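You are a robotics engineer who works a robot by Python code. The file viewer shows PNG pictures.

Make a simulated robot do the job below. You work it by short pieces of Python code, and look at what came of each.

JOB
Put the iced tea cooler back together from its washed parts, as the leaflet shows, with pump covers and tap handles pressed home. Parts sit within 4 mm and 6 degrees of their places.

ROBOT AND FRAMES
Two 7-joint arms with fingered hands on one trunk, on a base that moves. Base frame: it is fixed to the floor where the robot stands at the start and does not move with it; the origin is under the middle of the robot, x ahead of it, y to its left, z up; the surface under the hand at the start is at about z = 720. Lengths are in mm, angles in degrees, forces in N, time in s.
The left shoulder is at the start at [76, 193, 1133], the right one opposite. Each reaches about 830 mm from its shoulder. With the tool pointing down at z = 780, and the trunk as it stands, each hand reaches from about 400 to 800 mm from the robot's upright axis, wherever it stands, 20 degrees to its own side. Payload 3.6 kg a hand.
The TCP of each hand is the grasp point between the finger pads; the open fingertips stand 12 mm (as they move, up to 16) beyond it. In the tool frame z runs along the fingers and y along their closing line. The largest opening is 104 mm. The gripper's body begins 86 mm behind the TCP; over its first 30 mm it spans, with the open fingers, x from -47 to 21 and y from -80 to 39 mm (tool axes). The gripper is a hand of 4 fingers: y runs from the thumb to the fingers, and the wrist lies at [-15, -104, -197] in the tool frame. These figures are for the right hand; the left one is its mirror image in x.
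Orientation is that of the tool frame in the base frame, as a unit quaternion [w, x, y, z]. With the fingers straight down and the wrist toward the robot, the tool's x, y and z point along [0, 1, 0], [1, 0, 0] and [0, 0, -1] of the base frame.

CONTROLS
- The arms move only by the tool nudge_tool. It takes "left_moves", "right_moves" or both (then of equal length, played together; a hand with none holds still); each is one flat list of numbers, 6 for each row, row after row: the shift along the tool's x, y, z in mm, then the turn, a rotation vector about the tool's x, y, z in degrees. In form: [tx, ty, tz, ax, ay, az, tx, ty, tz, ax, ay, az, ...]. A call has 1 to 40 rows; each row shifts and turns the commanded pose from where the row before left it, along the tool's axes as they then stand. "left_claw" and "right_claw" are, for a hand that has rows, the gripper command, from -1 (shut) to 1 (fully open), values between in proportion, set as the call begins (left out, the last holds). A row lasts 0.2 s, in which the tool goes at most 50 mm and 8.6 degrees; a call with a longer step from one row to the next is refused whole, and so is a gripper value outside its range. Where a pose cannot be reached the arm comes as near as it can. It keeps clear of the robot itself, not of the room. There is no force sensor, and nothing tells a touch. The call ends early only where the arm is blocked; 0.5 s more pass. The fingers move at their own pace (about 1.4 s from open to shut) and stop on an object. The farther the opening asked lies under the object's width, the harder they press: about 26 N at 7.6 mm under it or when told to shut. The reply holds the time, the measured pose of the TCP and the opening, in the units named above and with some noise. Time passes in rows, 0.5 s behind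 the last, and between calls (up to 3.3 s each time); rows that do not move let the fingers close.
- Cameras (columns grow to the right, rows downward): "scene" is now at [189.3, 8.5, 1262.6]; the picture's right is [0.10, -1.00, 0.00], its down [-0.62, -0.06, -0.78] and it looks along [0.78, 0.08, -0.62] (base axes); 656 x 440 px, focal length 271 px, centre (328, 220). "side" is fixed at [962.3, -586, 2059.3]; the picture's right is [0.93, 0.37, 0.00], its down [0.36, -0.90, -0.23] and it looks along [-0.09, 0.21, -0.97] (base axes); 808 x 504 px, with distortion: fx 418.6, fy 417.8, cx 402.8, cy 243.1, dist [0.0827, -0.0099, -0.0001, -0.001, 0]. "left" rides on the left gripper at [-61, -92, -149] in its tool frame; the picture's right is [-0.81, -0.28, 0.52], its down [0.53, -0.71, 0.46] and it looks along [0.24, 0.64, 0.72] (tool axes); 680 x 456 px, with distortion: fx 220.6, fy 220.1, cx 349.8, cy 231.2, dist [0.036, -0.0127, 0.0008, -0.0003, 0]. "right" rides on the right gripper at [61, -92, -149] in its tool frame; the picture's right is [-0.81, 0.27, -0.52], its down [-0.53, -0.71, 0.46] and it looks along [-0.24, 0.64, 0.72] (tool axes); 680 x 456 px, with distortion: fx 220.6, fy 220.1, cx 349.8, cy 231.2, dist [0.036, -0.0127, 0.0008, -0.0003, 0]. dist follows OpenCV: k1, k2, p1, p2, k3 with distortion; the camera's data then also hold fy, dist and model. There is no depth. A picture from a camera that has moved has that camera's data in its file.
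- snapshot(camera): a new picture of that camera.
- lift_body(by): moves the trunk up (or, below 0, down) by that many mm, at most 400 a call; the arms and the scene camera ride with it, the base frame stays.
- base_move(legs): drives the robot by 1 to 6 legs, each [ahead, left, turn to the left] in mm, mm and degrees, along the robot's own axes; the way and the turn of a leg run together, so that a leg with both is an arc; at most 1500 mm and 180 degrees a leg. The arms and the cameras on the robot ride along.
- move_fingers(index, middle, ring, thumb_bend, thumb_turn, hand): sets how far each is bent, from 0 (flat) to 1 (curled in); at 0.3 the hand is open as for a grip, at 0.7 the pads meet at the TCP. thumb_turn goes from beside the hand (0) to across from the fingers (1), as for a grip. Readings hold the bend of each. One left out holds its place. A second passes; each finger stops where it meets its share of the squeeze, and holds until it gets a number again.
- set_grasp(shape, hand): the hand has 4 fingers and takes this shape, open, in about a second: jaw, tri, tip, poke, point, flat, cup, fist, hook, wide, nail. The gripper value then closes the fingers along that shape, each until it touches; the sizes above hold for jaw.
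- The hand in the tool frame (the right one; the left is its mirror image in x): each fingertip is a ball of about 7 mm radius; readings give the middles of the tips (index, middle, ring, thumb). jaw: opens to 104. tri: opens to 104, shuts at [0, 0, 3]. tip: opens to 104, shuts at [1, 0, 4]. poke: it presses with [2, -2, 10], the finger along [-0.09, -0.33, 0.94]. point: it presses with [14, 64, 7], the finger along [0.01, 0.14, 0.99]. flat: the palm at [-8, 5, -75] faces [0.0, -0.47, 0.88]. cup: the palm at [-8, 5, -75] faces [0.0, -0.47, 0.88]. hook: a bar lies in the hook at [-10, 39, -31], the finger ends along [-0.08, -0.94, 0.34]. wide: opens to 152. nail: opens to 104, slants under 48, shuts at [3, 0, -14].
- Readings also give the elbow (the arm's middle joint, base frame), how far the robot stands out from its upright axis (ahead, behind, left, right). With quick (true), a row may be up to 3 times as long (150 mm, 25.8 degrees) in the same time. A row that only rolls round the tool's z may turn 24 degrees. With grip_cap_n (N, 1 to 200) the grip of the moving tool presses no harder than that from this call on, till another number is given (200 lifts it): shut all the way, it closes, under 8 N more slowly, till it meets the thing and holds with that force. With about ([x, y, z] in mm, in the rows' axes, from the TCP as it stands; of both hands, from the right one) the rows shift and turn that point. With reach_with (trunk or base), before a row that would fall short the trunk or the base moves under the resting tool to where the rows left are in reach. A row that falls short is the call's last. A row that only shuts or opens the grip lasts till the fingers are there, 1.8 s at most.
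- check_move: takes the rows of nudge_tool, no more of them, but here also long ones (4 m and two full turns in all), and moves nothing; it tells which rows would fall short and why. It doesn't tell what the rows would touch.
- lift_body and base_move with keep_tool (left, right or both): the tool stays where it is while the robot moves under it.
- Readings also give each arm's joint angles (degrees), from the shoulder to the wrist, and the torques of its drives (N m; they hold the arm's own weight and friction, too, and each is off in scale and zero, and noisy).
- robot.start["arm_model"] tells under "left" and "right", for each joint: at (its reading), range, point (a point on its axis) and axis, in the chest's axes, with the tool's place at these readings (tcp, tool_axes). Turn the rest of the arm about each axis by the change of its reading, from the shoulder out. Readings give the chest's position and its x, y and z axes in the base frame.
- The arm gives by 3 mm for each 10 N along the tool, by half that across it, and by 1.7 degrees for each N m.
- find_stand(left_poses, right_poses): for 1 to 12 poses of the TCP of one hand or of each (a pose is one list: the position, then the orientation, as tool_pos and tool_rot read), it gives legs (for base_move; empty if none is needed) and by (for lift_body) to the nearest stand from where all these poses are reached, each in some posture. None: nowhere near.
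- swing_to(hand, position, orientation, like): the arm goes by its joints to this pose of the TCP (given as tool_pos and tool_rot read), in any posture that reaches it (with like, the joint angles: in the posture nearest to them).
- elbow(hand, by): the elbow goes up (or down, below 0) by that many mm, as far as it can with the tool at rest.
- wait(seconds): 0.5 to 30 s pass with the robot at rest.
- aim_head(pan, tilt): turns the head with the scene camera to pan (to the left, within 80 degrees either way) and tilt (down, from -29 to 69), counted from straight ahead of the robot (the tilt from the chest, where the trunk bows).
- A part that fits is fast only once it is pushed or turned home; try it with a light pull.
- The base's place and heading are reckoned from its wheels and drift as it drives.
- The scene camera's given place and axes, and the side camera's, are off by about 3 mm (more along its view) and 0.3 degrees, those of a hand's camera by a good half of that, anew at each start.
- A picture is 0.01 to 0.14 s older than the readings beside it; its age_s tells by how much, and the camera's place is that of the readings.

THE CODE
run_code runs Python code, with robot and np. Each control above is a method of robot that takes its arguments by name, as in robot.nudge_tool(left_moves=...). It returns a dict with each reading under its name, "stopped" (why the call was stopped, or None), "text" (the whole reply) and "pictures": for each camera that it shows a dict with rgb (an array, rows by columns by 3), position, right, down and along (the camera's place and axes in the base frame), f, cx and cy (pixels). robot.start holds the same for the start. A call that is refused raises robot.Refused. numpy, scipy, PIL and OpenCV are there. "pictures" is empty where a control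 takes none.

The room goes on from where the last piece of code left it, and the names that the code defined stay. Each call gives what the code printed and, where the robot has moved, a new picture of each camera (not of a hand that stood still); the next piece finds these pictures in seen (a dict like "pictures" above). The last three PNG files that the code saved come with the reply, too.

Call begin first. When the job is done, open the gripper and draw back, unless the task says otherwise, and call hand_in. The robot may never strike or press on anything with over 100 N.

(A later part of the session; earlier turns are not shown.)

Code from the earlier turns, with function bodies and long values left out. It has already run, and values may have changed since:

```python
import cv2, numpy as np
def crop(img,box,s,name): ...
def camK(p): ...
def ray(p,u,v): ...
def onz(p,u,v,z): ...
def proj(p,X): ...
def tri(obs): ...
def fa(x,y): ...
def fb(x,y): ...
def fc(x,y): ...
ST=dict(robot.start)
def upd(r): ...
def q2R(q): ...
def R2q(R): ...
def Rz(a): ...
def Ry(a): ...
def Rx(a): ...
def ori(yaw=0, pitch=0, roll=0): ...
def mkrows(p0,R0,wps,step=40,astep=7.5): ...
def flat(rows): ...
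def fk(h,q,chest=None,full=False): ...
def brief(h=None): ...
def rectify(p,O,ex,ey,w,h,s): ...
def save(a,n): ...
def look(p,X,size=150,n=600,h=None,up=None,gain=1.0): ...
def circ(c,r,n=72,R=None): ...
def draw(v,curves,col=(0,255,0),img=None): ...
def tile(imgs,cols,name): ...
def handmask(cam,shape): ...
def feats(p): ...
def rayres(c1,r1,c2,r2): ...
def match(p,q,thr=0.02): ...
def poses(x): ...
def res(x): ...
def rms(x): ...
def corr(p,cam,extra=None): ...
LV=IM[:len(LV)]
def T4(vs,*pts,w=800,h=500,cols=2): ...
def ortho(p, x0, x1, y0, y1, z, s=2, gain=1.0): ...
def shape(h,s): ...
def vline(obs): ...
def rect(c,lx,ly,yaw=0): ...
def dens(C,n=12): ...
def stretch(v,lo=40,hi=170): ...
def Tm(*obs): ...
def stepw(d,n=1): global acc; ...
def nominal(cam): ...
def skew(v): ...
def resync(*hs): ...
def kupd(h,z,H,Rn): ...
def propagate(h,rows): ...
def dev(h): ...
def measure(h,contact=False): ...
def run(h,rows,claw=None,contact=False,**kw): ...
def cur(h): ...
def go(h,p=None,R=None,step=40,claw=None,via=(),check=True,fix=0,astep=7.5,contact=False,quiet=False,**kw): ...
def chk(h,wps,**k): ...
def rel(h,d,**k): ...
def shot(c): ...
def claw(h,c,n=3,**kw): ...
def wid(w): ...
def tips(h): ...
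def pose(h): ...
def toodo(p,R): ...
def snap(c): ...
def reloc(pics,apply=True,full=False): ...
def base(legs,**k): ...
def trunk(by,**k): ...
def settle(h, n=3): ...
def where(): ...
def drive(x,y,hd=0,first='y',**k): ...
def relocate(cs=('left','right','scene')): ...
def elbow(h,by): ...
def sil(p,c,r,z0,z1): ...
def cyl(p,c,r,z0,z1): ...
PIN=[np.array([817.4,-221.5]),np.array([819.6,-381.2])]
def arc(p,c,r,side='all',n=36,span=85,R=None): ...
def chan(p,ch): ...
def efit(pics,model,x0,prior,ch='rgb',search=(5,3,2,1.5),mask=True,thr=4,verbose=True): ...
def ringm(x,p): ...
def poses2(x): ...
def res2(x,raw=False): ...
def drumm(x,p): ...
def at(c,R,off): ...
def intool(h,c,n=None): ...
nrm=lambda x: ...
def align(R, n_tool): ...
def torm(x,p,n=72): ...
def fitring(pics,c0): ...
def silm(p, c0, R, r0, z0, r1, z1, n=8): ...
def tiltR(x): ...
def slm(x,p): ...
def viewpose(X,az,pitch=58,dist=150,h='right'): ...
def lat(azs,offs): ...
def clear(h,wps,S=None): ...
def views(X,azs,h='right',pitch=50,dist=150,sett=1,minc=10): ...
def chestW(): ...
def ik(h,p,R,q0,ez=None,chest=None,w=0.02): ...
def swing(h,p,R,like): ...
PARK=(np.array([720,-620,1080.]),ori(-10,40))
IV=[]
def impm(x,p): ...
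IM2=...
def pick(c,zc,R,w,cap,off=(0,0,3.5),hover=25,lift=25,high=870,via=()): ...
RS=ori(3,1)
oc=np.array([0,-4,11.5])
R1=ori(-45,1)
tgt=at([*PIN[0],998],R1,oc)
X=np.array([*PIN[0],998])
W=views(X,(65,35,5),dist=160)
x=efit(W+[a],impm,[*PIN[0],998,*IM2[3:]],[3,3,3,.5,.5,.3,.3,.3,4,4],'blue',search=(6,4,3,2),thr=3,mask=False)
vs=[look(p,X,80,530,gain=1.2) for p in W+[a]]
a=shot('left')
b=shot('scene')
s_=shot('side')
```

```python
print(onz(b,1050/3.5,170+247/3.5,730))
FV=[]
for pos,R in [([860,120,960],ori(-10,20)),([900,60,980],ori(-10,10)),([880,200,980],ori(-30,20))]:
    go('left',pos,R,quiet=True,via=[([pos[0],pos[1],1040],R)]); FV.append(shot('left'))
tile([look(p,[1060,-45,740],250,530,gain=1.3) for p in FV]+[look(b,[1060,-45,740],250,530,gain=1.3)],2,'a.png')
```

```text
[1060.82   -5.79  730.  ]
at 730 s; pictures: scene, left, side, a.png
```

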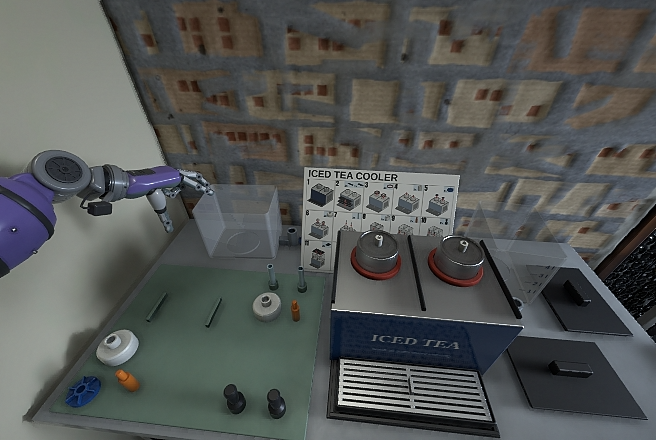

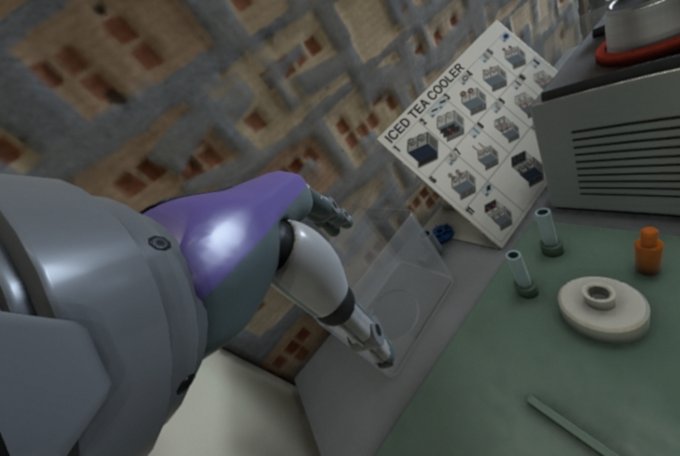

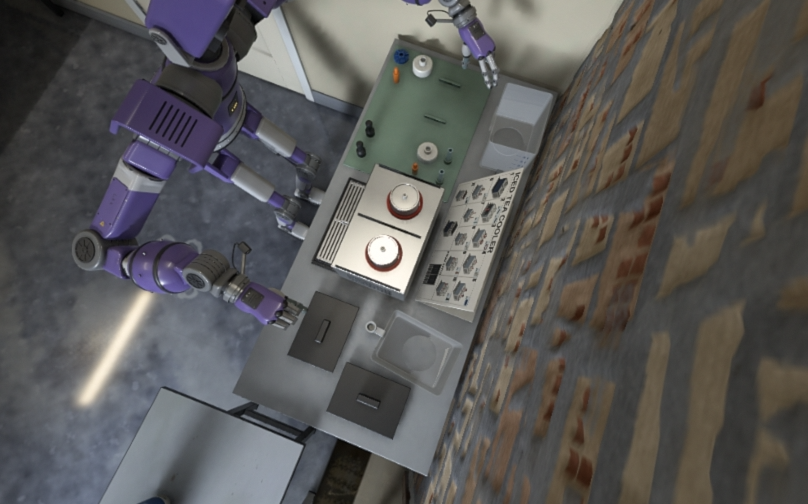

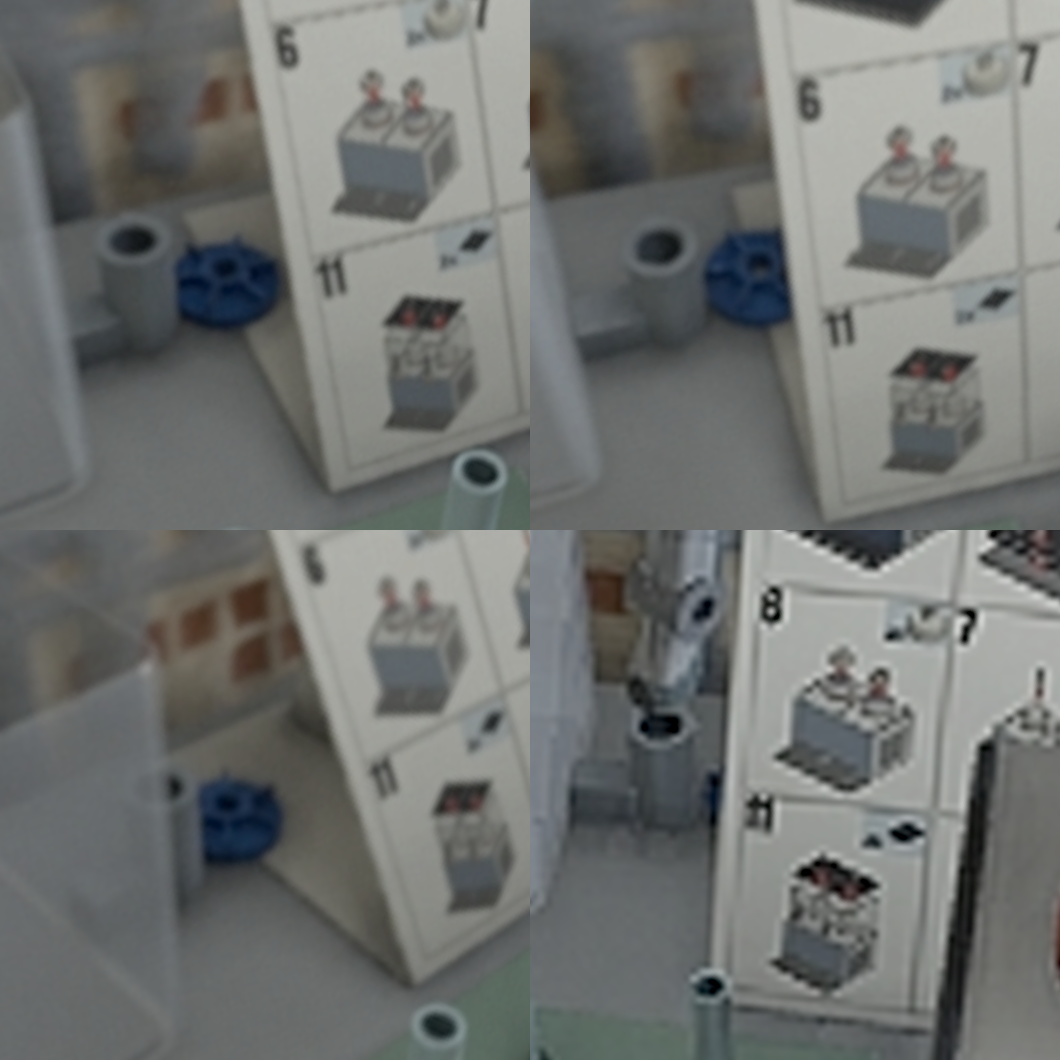

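```python
vs=[look(p,[1060,-45,740],250,530) for p in FV]
print('imp',tri([(vs[0],226,267),(vs[1],762-530,267),(vs[2],227,803-530)]))
print('plate corner',tri([(vs[0],184,215),(vs[1],733-530,190)]))
print('leaf corner',tri([(vs[0],333,490),(vs[1],826-530,520),(vs[2],416,984-530)]))
BV=[]
for pos,R in [([860,360,850],ori(25,0)),([780,330,840],ori(25,20)),([850,230,850],ori(10,0))]:
    go('left',pos,R,quiet=True,via=[([pos[0],pos[1],940],R)],claw=wid(68)); settle('left',1); BV.append(shot('left'))
def barm(x,p):
    cx,cy,zt,L,w=x; C=rect([cx,cy,zt],L,w,0.5)
    return [np.linspace(a_+(b_-a_)*.1,b_-(b_-a_)*.1,10) for a_,b_ in zip(C[:-1],C[1:])]
tile([draw(look(p,[780,yy,732],110,500,gain=1.5),barm([780,yy,736.5,78,7],p)) for yy in(313,164) for p in BV],3,'a.png')
```

```text
imp (array([1066.67,  -28.82,  737.69]), [1.1, 2.4, 1.5])
plate corner (array([1132.09,  -27.15,  720.41]), [0.8, 0.8])
leaf corner (array([940.3 , -29.9 , 724.36]), [0.8, 0.9, 0.1])
at 740 s; pictures: scene, left, side, a.png
```

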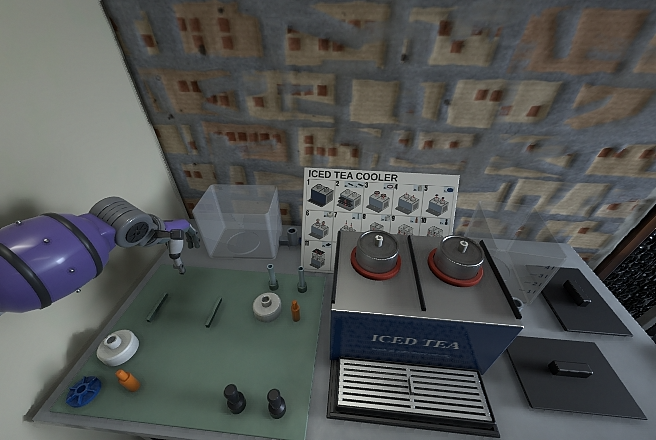

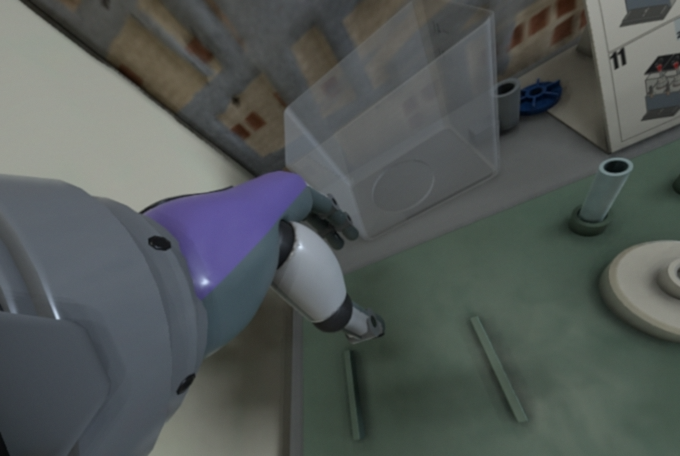

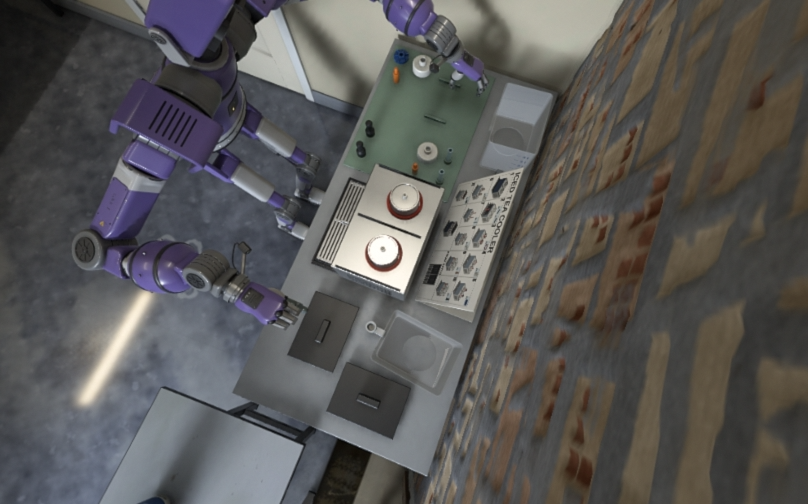

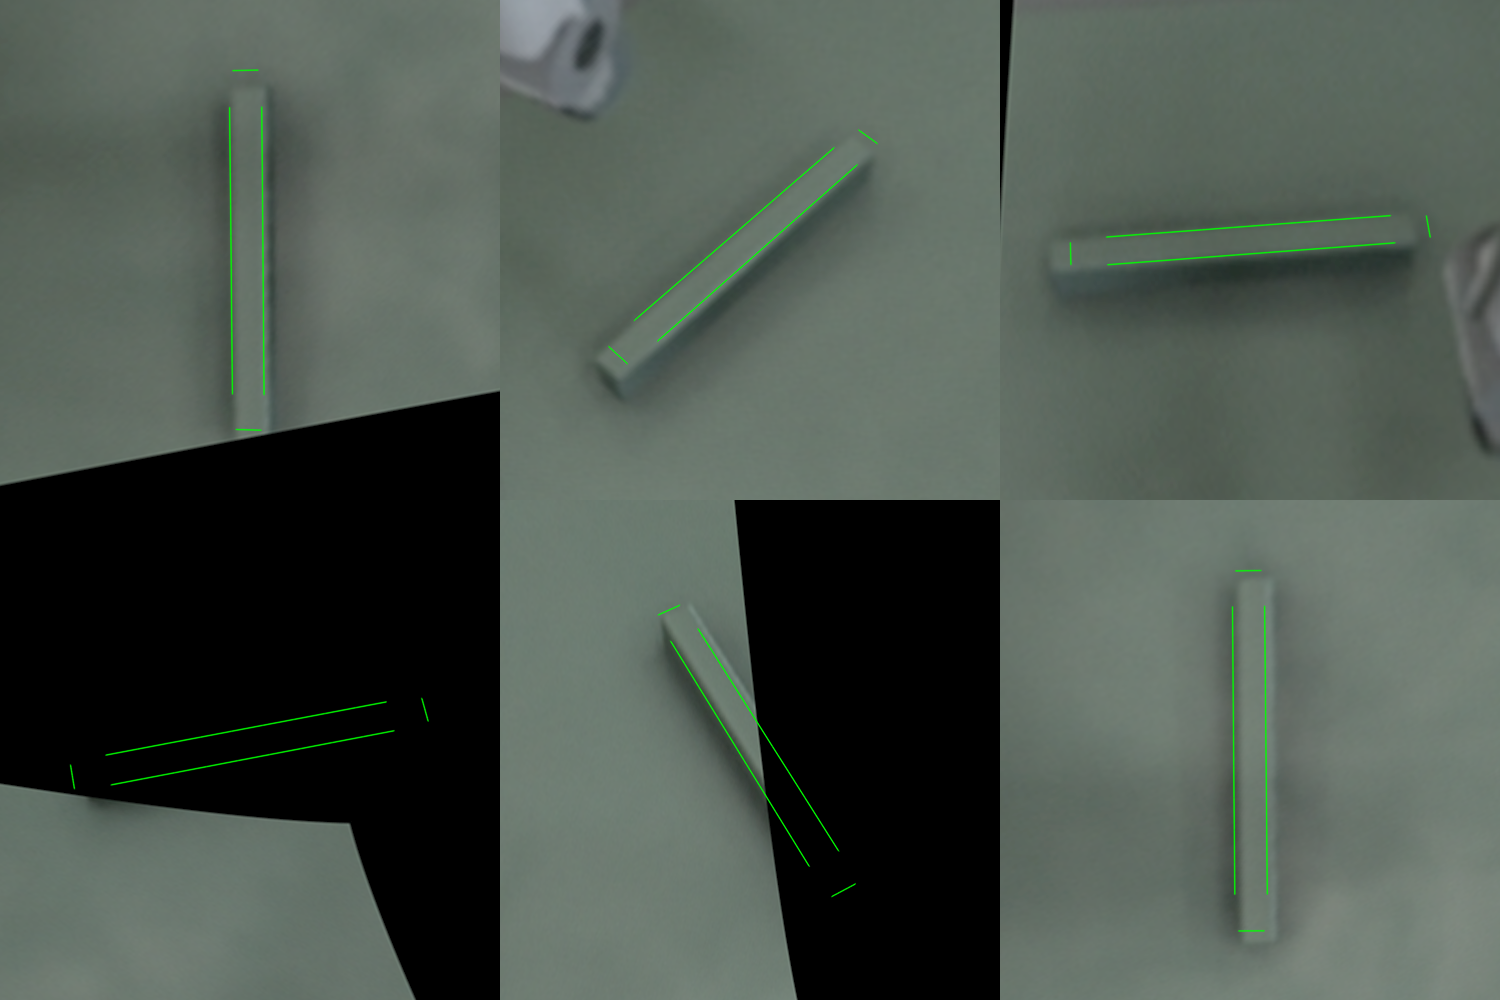

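```python
print(tri([(look(IV[2],[578,342,735],90,400),58,37),(look(IV[3],[578,342,735],90,400),7,118),(look(LV[4],[578,342,735],90,400),58,57),(look(LV[3],[578,342,735],90,400),20,115)]))
tile([ortho(p,510,720,220,430,z,3.5,1.5) for p,z in ((IV[2],725),(IV[3],725))],2,'a.png')
```

```text
(array([542.15, 386.19, 726.86]), [0.0, 0.2, 0.5, 0.3])
at 740 s; pictures: a.png
```

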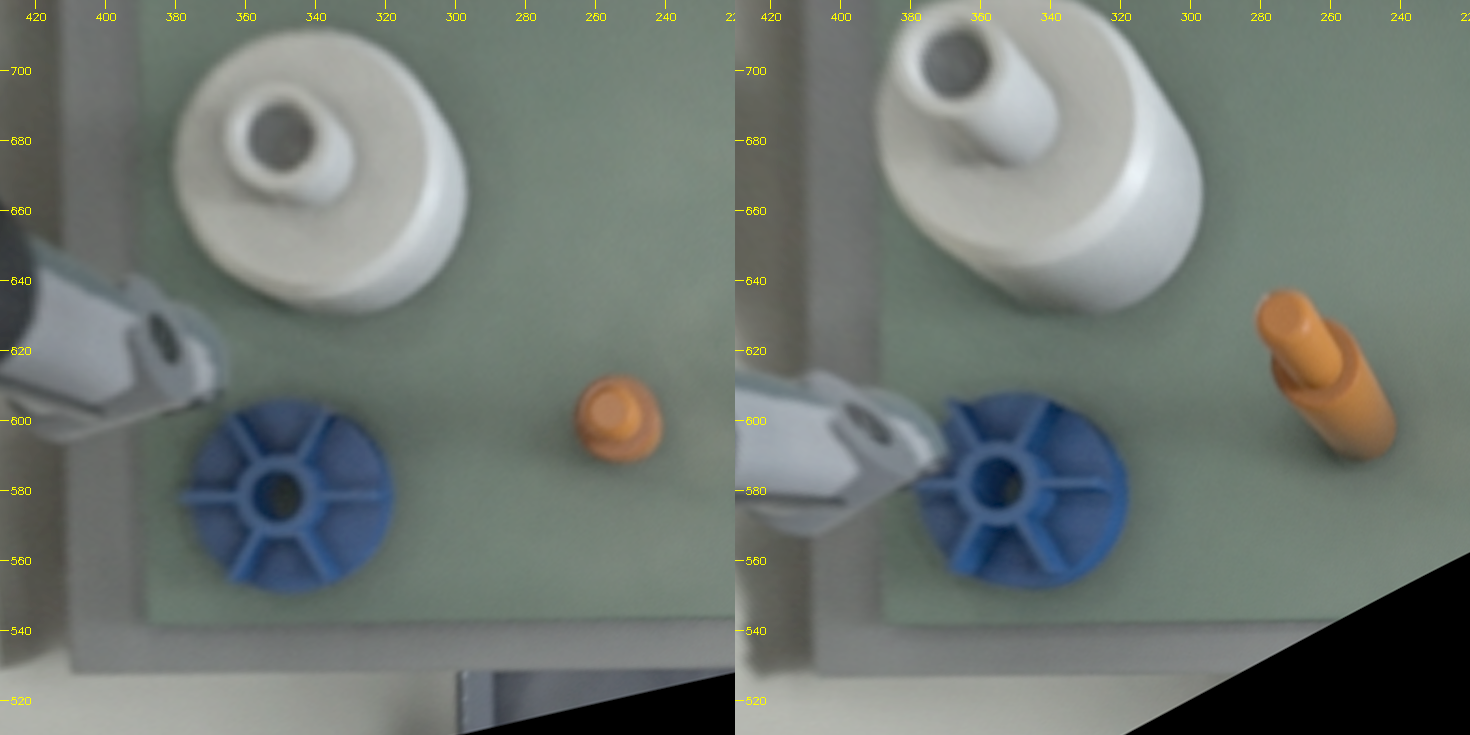

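```python
RS=ori(60,1)
g=at([578.2,344.3,733],RS,[0,0,3.5])
go('left',[g[0],g[1],870],RS,claw=wid(68),via=[([760,280,900],ori(20,0))])
go('left',g+[0,0,25],RS,fix=1,step=20); settle('left',1)
print(tips('left'),ST['left_elbow'])
go('left',g,RS,step=7,contact=True)
claw('left',-1,8,grip_cap_n=5,contact=True); print(ST['left_gripper_width'],ST['left_fingertips'],dev('left'))
f=np.array(ST['left_fingertips']); yc=((f[0,1]+f[1,1])/2+f[3,1])/2+0.7
RS2=ori(45,1)
g2=at([553,376,733],RS2,[0,yc,3.5])+[0,0,1]
go('left',g2,RS2,step=5,astep=2,contact=True)
a0=shot('left')
claw('left',wid(68),4,contact=True)
a1=shot('left')
x=efit([a1],impm,[553,376,725,*IM2[3:]],[5,5,.1,.1,.1,.1,.1,.1,.1,.1],'blue',search=(5,3,2,1.5),thr=3,mask=False)
tile([look(a0,x[:3],110,500,gain=1.3),draw(look(a1,x[:3],110,500,gain=1.3),impm(x,a1)+[[t] for t in tips('left')[[0,1,3]]])],2,'a.png')
```

```text
go left est [578.44 342.34 870.49] meas-est [ 0.14 -0.8   0.2 ] [ 0.1  -0.01  0.01] w 70.0
go left est [577.77 344.51 761.39] meas-est [-0.69  0.43 -0.2 ] [0.05 0.   0.03] w 70.0
[[606.6  375.77 758.32]
 [590.17 385.71 758.56]
 [552.17 350.28 816.56]
 [556.48 308.74 758.14]] [335.3, 333.4, 1177.4]
go left est [578.17 344.25 736.5 ] meas-est [-0.19 -0.11  1.49] [ 0.02  0.26 -0.07] w 69.9
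46.1 [[-8.9, 26.3, 4.0], [9.1, 24.8, 4.7], [25.4, -5.8, -63.3], [0.5, -36.5, 3.3]] (array([-0.49, -0.61,  1.39]), array([-0.23,  0.21, -0.08]))
go left est [556.33 379.33 737.58] meas-est [-0.95 -0.73 -0.09] [-0.1   0.08  0.16] w 44.9
fit [553.37 373.53 725.     7.27  14.03  27.12  10.93   7.26  -0.01   0.01] n [67] med [0.28]
at 753 s; pictures: scene, left, side, a.png
```

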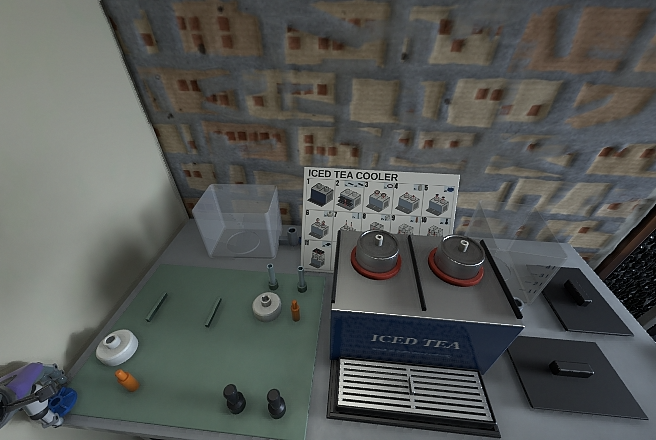

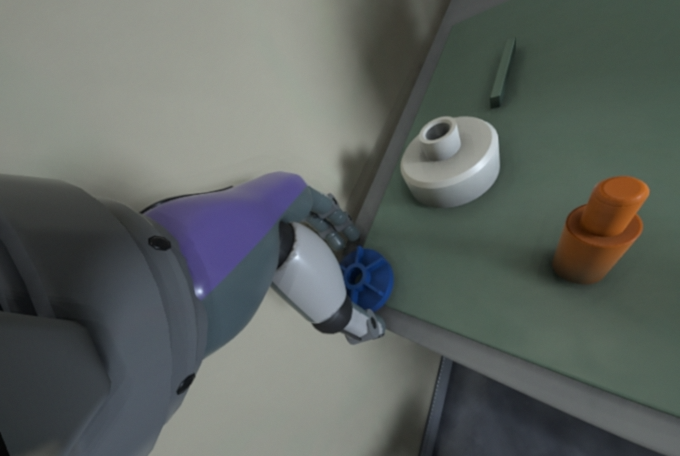

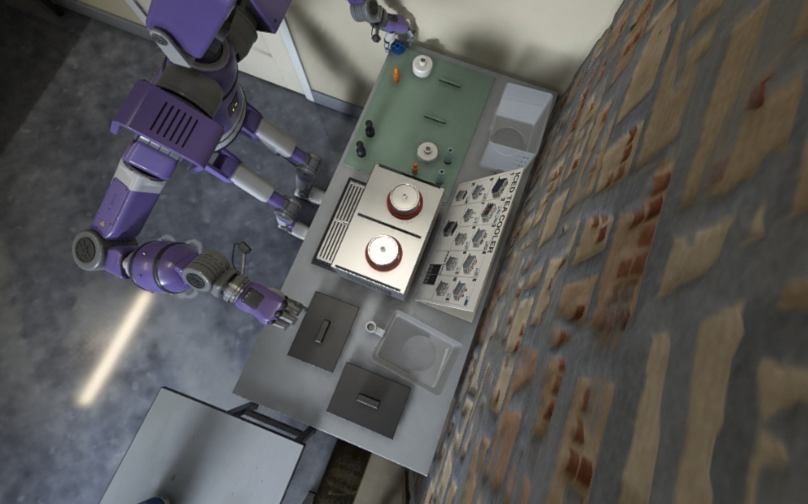

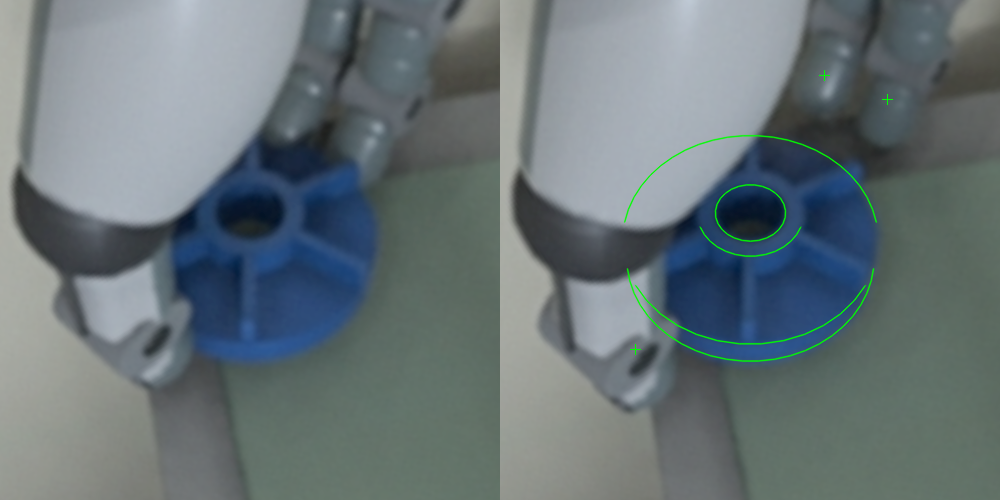

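```python
RS3=ori(54,1)
g=at([553.4,373.5,728.7],RS3,[0,-3,3.5])
go('left',g+[0,0,5],RS3,step=5,contact=True,claw=wid(70))
go('left',g,RS3,step=2.5,contact=True); print(ST['left_fingertips'])
claw('left',-1,8,grip_cap_n=7,contact=True); print(ST['left_gripper_width'],ST['left_fingertips'],dev('left'))
a0=shot('left')
go('left',[578,344,745],RS3,step=5,via=[(g+[0,0,12],None)])
a1=shot('left'); print(ST['left_fingertips'])
r=upd(robot.wait(seconds=8))
a2=shot('left'); print(ST['left_fingertips'])
tile([look(p,p['tool'][0],90,500,gain=1.3) for p in (a0,a1,a2)],3,'a.png')
```

```text
go left est [555.13 375.88 737.25] meas-est [-0.86 -0.07  0.54] [-0.26  0.05  0.19] w 69.1
go left est [555.13 375.88 732.25] meas-est [-0.35  0.93 -1.26] [-0.15  0.01  0.19] w 69.2
[[-7.7, 42.1, 3.9], [8.0, 40.7, 4.2], [24.9, -7.1, -55.1], [0.4, -42.1, 2.1]]
44.8 [[-9.0, 29.2, 4.1], [7.8, 28.4, 4.7], [25.1, -7.8, -63.1], [0.4, -32.6, 3.5]] (array([-0.35,  0.93, -0.86]), array([-0.15,  0.01,  0.3 ]))
go left est [578.31 344.45 745.1 ] meas-est [0.27 0.38 0.09] [-0.09  0.09  0.06] w 44.4
[[-9.0, 29.2, 4.1], [7.8, 28.4, 4.7], [24.9, -3.3, -65.7], [0.4, -32.6, 3.5]]
[[-8.8, 28.1, 4.1], [7.8, 28.4, 4.7], [24.9, -3.3, -65.7], [0.4, -32.6, 3.5]]
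at 767 s; pictures: scene, left, side, a.png
```

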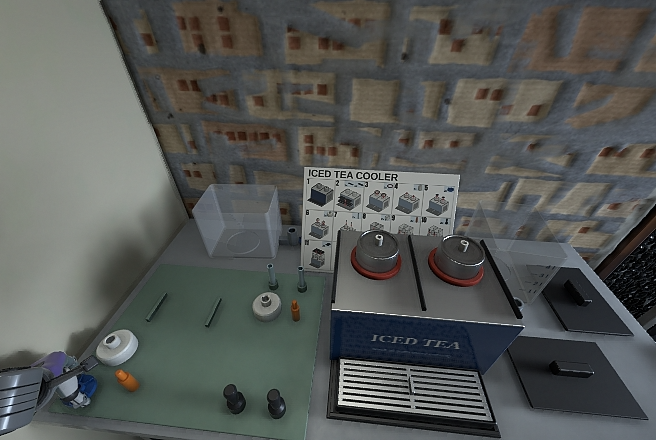

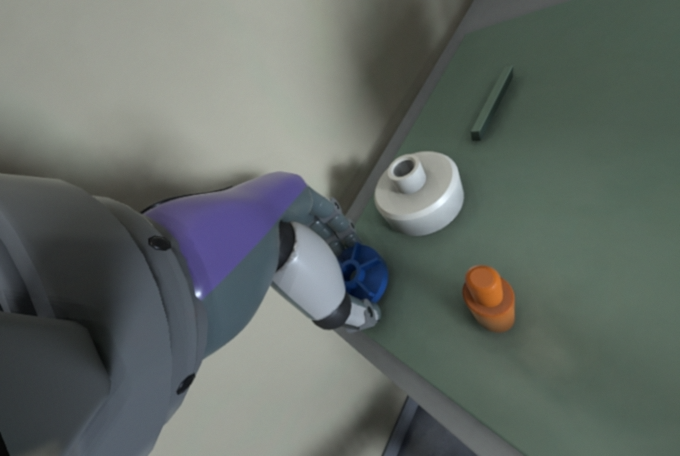

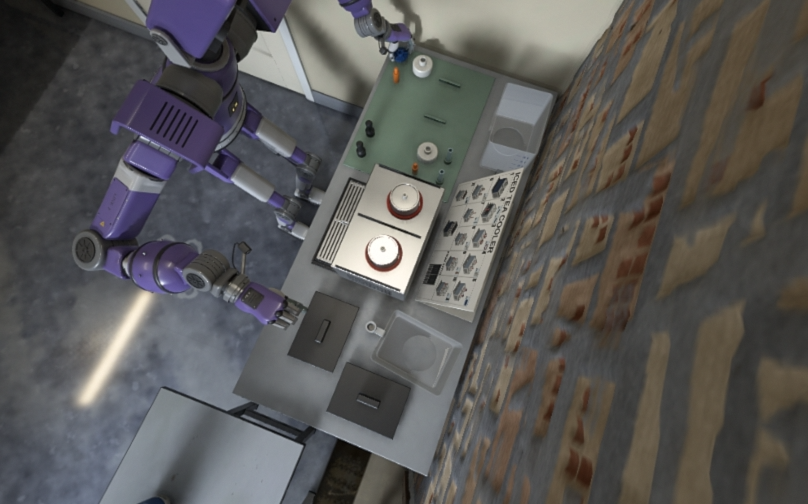

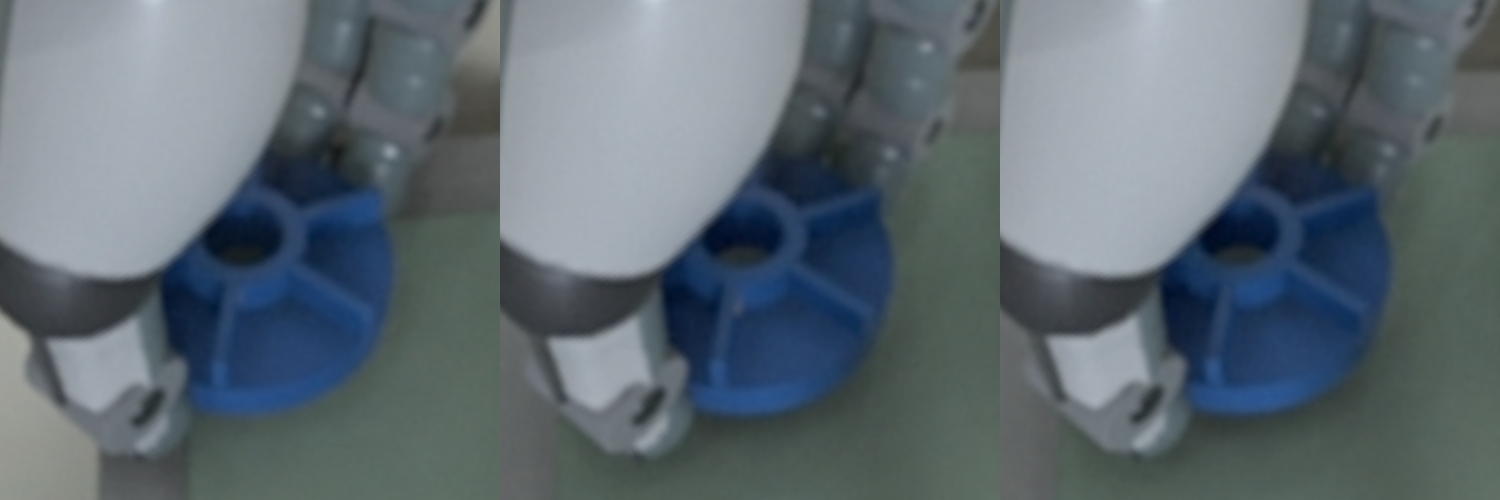

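```python
def carry(h,wps,wmin,step=15,astep=4):
    out=[]
    for p,R in wps:
        go(h,p,R,step=step,astep=astep,quiet=True); out.append(shot(h))
        print(cur(h)[0],ST[h+'_gripper_width'],[ST[h+'_fingertips'][i] for i in(0,1,3)])
        if ST[h+'_gripper_width']<wmin: raise RuntimeError('lost')
    return out
oc=np.array([-0.3,-1.3,7.2]); R1=ori(-45,1)
tgt=at([*PIN[0],998],R1,oc)
o=carry('left',[([578,344,840],RS3),([700,180,850],ori(10,1)),([720,-30,900],ori(-25,1)),([730,-50,1020],ori(-35,1)),([tgt[0],tgt[1],1025],R1),(tgt,R1)],35)
tile([look(p,p['tool'][0],90,400,gain=1.3) for p in o],3,'b.png')
X=np.array([*PIN[0],998])
W=views(X,(5,35,65),dist=160)
a=shot('left')
x=efit(W+[a],impm,[*PIN[0],998,*IM2[3:]],[3,3,3,.5,.5,.3,.3,.3,4,4],'blue',search=(6,4,3,2),thr=3,mask=False)
vs=[look(p,X,80,530,gain=1.2) for p in W+[a]]
tile(vs[:3]+[draw(v,impm(x,v)+cyl(v,PIN[0],7,970,988)) for v in vs[:3]],3,'a.png')
```

```text
[578.49 343.78 839.66] 44.3 [[-8.8, 28.1, 4.1], [7.8, 28.4, 4.7], [0.4, -32.6, 3.5]]
[700.77 181.51 849.07] 44.3 [[-8.8, 28.1, 4.1], [7.8, 28.4, 4.7], [0.4, -32.6, 3.5]]
[719.31 -30.74 899.63] 44.3 [[-8.8, 28.1, 4.1], [7.8, 28.4, 4.7], [0.4, -32.6, 3.5]]
!! deviation [-2.69 -3.01 -0.01] [0.17 0.1  0.11]
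[ 730.  -50. 1020.] 44.3 [[-8.8, 28.1, 4.1], [7.8, 28.4, 4.7], [0.4, -32.6, 3.5]]
[ 818.22 -223.31 1026.04] 44.5 [[-8.8, 28.1, 4.1], [7.8, 28.4, 4.7], [0.4, -32.6, 3.5]]
[ 818.84 -221.3  1005.26] 44.5 [[-8.8, 28.1, 4.1], [7.8, 28.4, 4.7], [0.4, -32.6, 3.5]]
clear 55; clear 34; clear 35; [82.5, 51.1, -66.0, 90.3, 28.3, -1.7, 42.0] [511.6, -583.9, 1102.4]
fit [ 818.24 -220.11  998.1     7.93   14.68   27.53   10.96    7.18   -0.15    0.22] n [71, 42, 60, 57] med [0.25, 0.94, 0.46, 0.92]
at 791 s; pictures: scene, right, left, side, b.png, a.png
```

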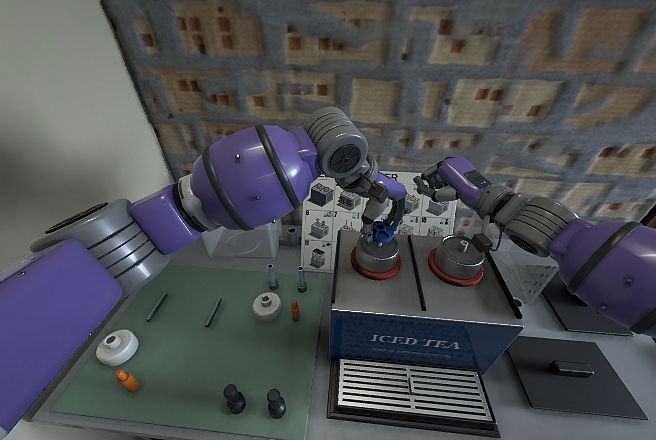

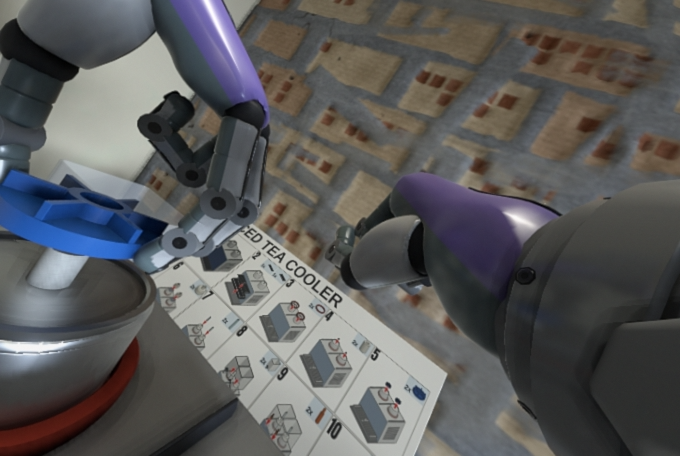

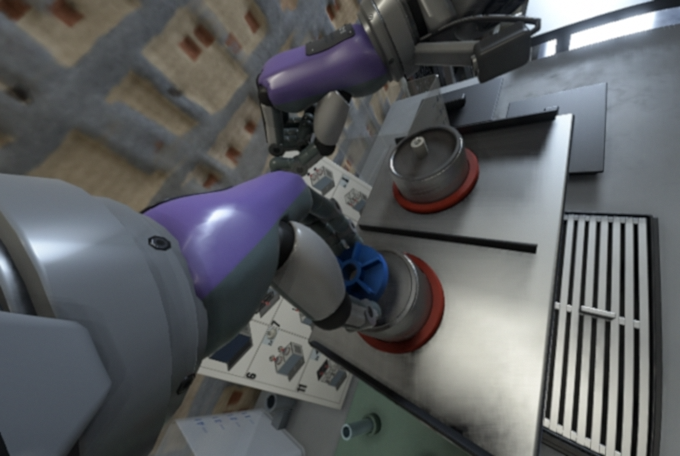

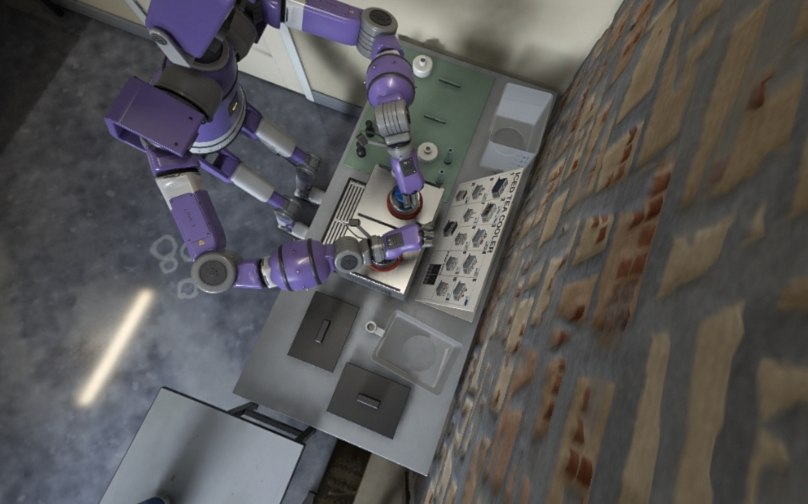

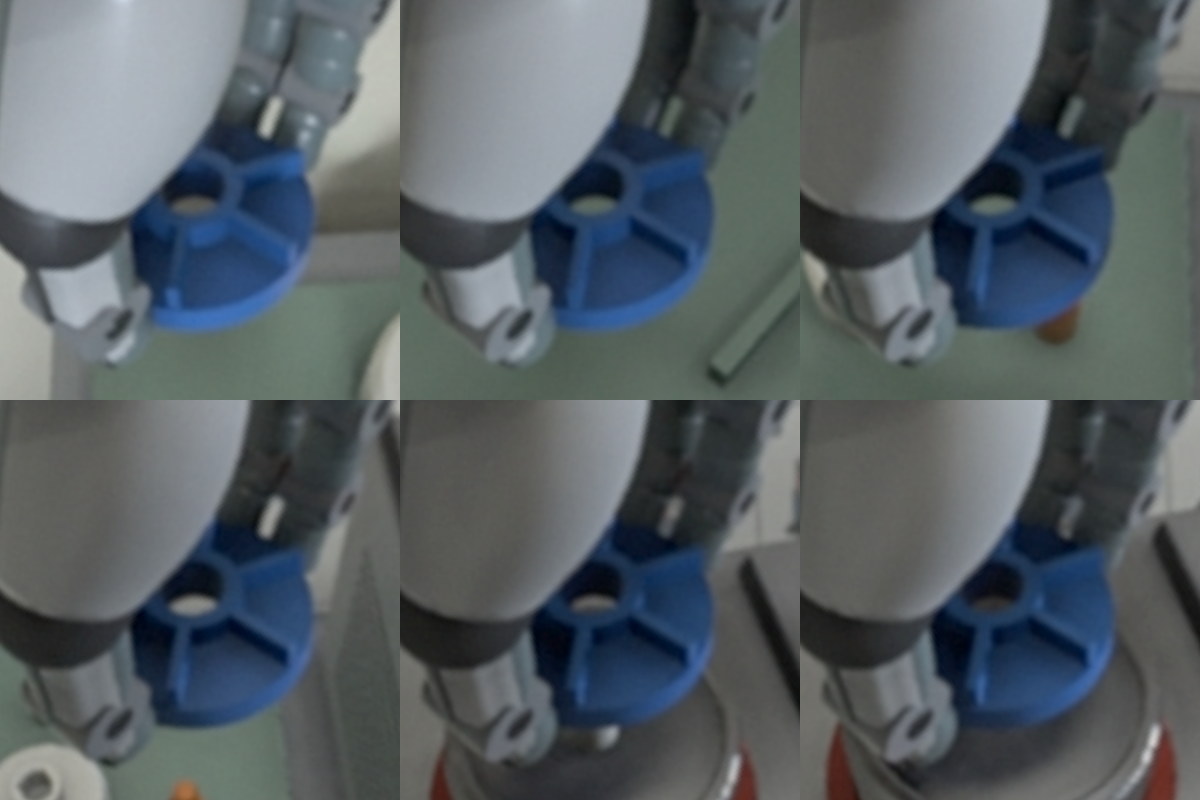

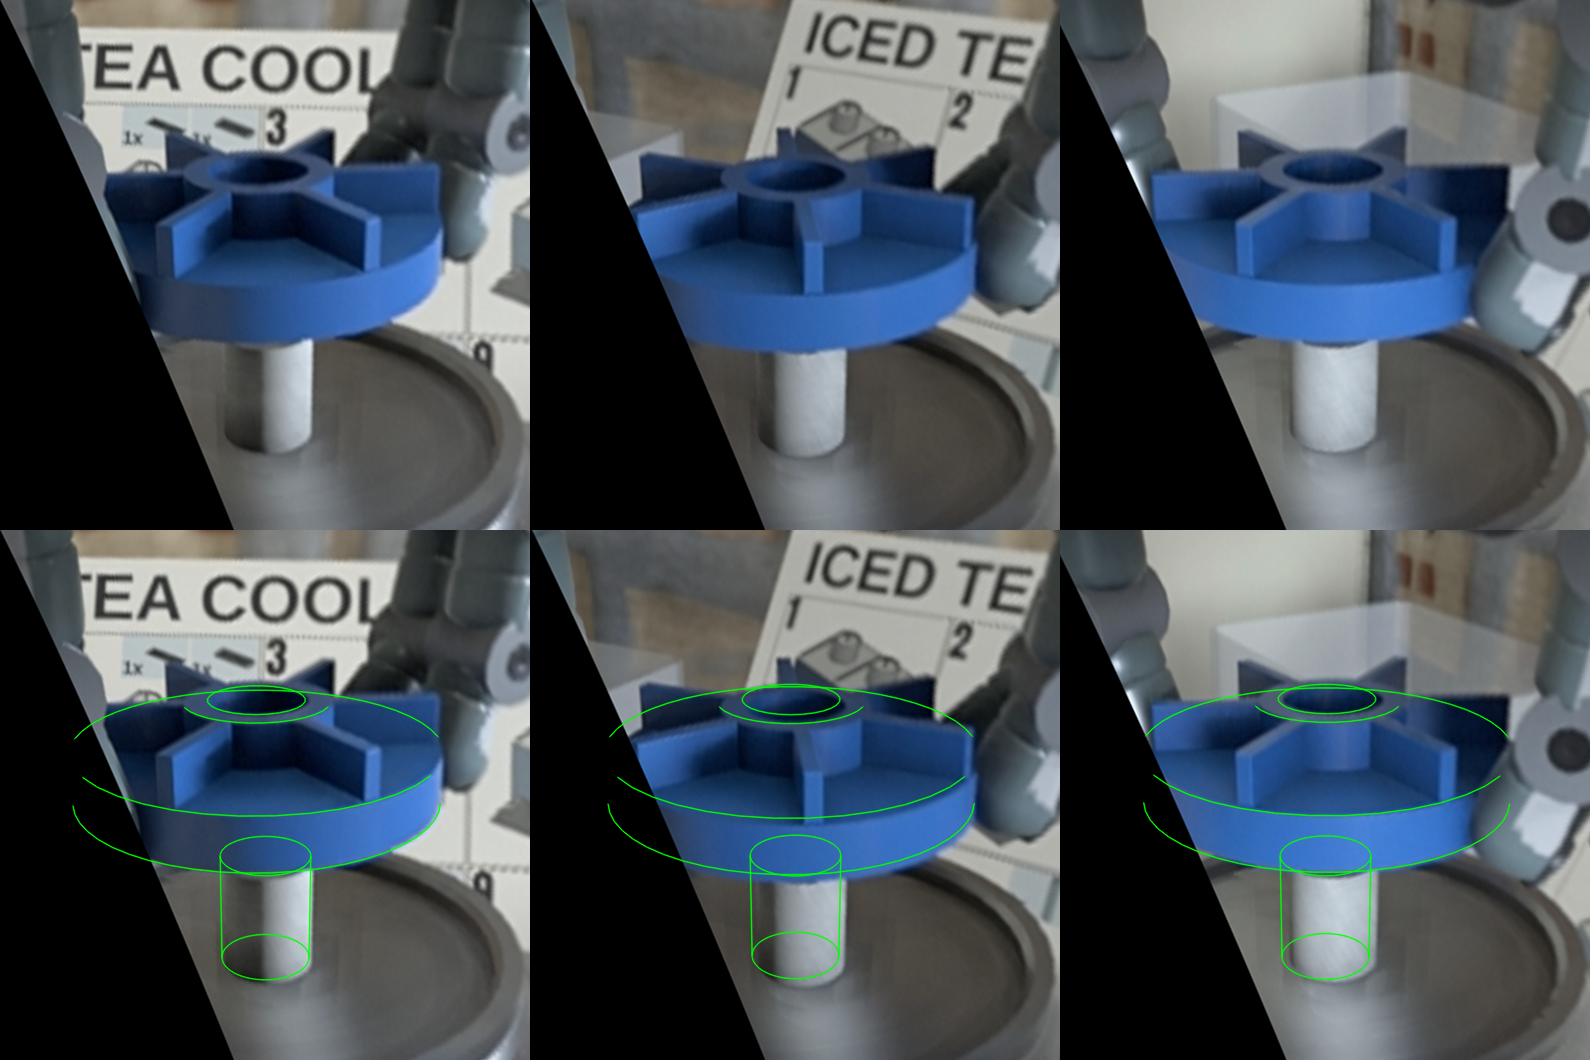

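```python
print(cur('left'), pose('left'))
```

```text
(array([ 818.84, -221.3 , 1005.26]), array([[ 0.71,  0.71,  0.01],
       [ 0.71, -0.71, -0.01],
       [ 0.  ,  0.02, -1.  ]])) (array([ 819.31, -220.88, 1005.69]), array([[ 0.71,  0.71,  0.01],
       [ 0.71, -0.71, -0.01],
       [ 0.  ,  0.01, -1.  ]]))
at 791 s; pictures: none, as the robot has not moved
```

```python
rel('left',[1.4,-1.2,-2])
X=np.array([818.5,-221.6,992])
vs=views(X,(65,35,5))
ims=[look(v,X,80,530,gain=1.3) for v in vs]
tile(ims,3,'a.png')
print(cur('left'),ST['left_gripper_width'])
```

```text
go left est [ 820.22 -222.64 1003.25] meas-est [-0.11 -0.45 -0.07] [-0.02 -0.08  0.  ] w 44.4
clear 35; clear 26; clear 26; [37.8, 15.3, -26.9, 125.4, -47.1, -73.2, 49.0] [415.0, -428.3, 917.6]
(array([ 820.22, -222.64, 1003.25]), array([[ 0.71,  0.71,  0.01],
       [ 0.71, -0.71, -0.01],
       [ 0.  ,  0.02, -1.  ]])) 45.6
at 798 s; pictures: scene, right, side, a.png
```

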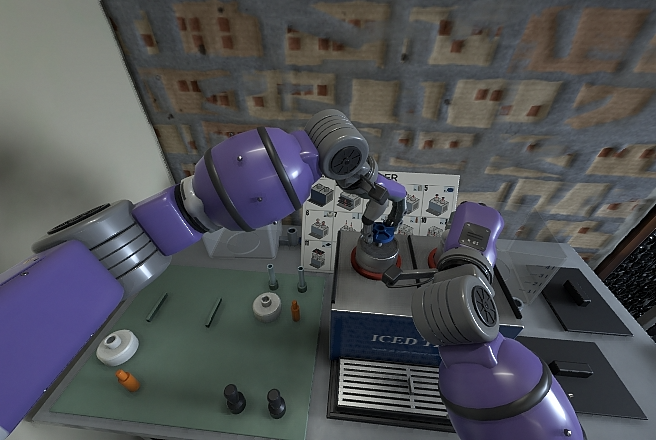

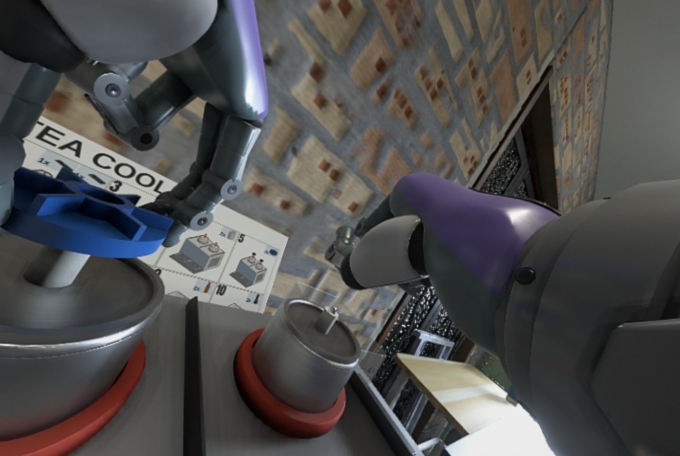

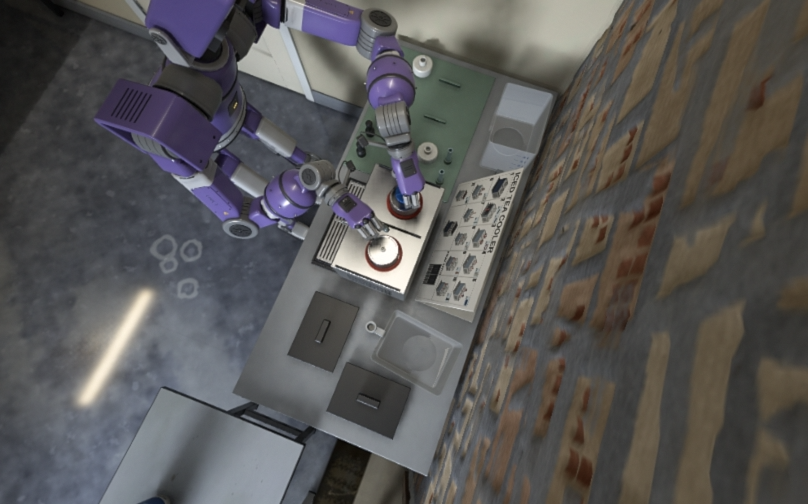

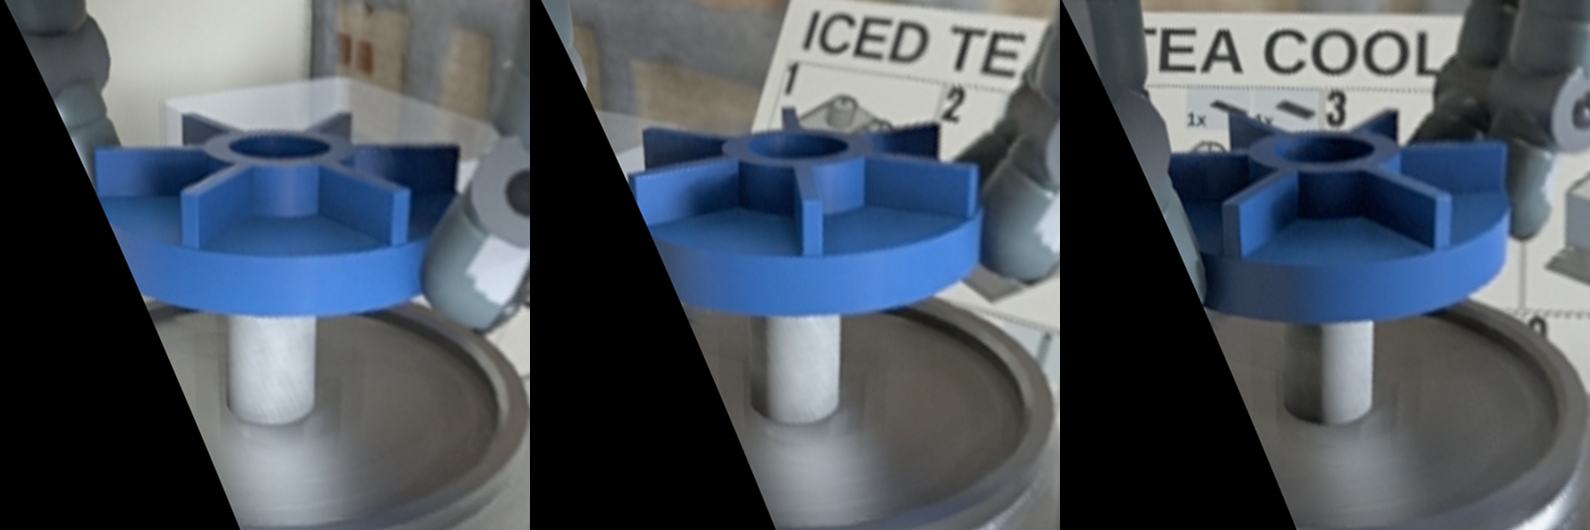

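```python
def imp2(x,p):
    cx,cy,zb,ax,ay=x; R=tiltR(x); c=np.array([cx,cy,zb]); e=R[:,2]
    return [arc(p,c,27.1,'near',n=24,span=35,R=R),arc(p,c+e*7.3,27.1,'near',n=14,span=35,R=R),arc(p,c+e*14,7.33,'all',n=14,R=R),arc(p,c+e*14,10.95,'near',n=14,span=70,R=R)]
def slv2(x,p):
    c=np.array([x[0],x[1],x[2]]); R=np.eye(3)
    return [arc(p,c,x[3],'near',n=12,span=70)]+silm(p,c,R,x[3],1,x[3],14)
xi=efit(vs,imp2,[819.7,-221.2,996,0,0],[3,3,3,3,3],mask=False)
xs=efit(vs,slv2,[818.5,-221.6,970,7],[3,3,3,.3],mask=False)
ims=[]
for v in vs:
    l=look(v,X,80,530,gain=1.3); ims.append(draw(l,imp2(xi,v)+slv2(xs,v)))
tile(ims,3,'a.png')
```

```text
fit [ 821.63 -219.97  996.06    0.79   -2.47] n [55, 61, 41] med [0.59, 0.51, 0.48]
fit [ 817.76 -222.03  968.86    6.92] n [21, 28, 28] med [0.37, 0.39, 0.15]
at 798 s; pictures: a.png
```

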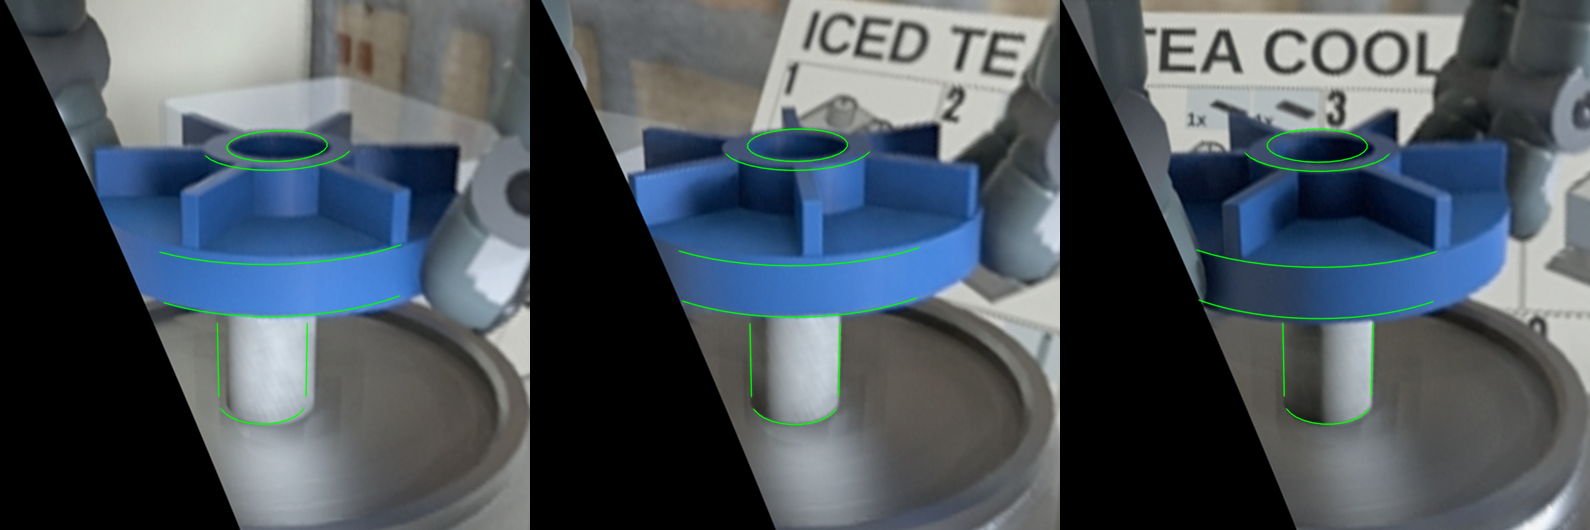

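```python
rel('left',[-1.0,-0.7,-6],step=3)
vs=views(X,(5,35,65))
ims=[look(v,X,80,530,gain=1.3) for v in vs]
tile(ims,3,'a.png')
print(cur('left'),ST['left_gripper_width'],dev('left'))
```

```text
go left est [ 819.33 -223.5   997.19] meas-est [ 0.47 -0.58 -0.21] [ 0.04  0.07 -0.13] w 45.6
clear 42; clear 26; clear 26; [81.4, 48.6, -65.3, 87.9, 31.2, -1.3, 37.6] [518.5, -580.8, 1094.1]
(array([ 819.33, -223.5 ,  997.19]), array([[ 0.71,  0.71,  0.01],
       [ 0.71, -0.71, -0.01],
       [ 0.  ,  0.02, -1.  ]])) 44.8 (array([ 0.57, -0.68, -0.01]), array([-0.03, -0.08,  0.02]))
at 807 s; pictures: scene, right, left, side, a.png
```

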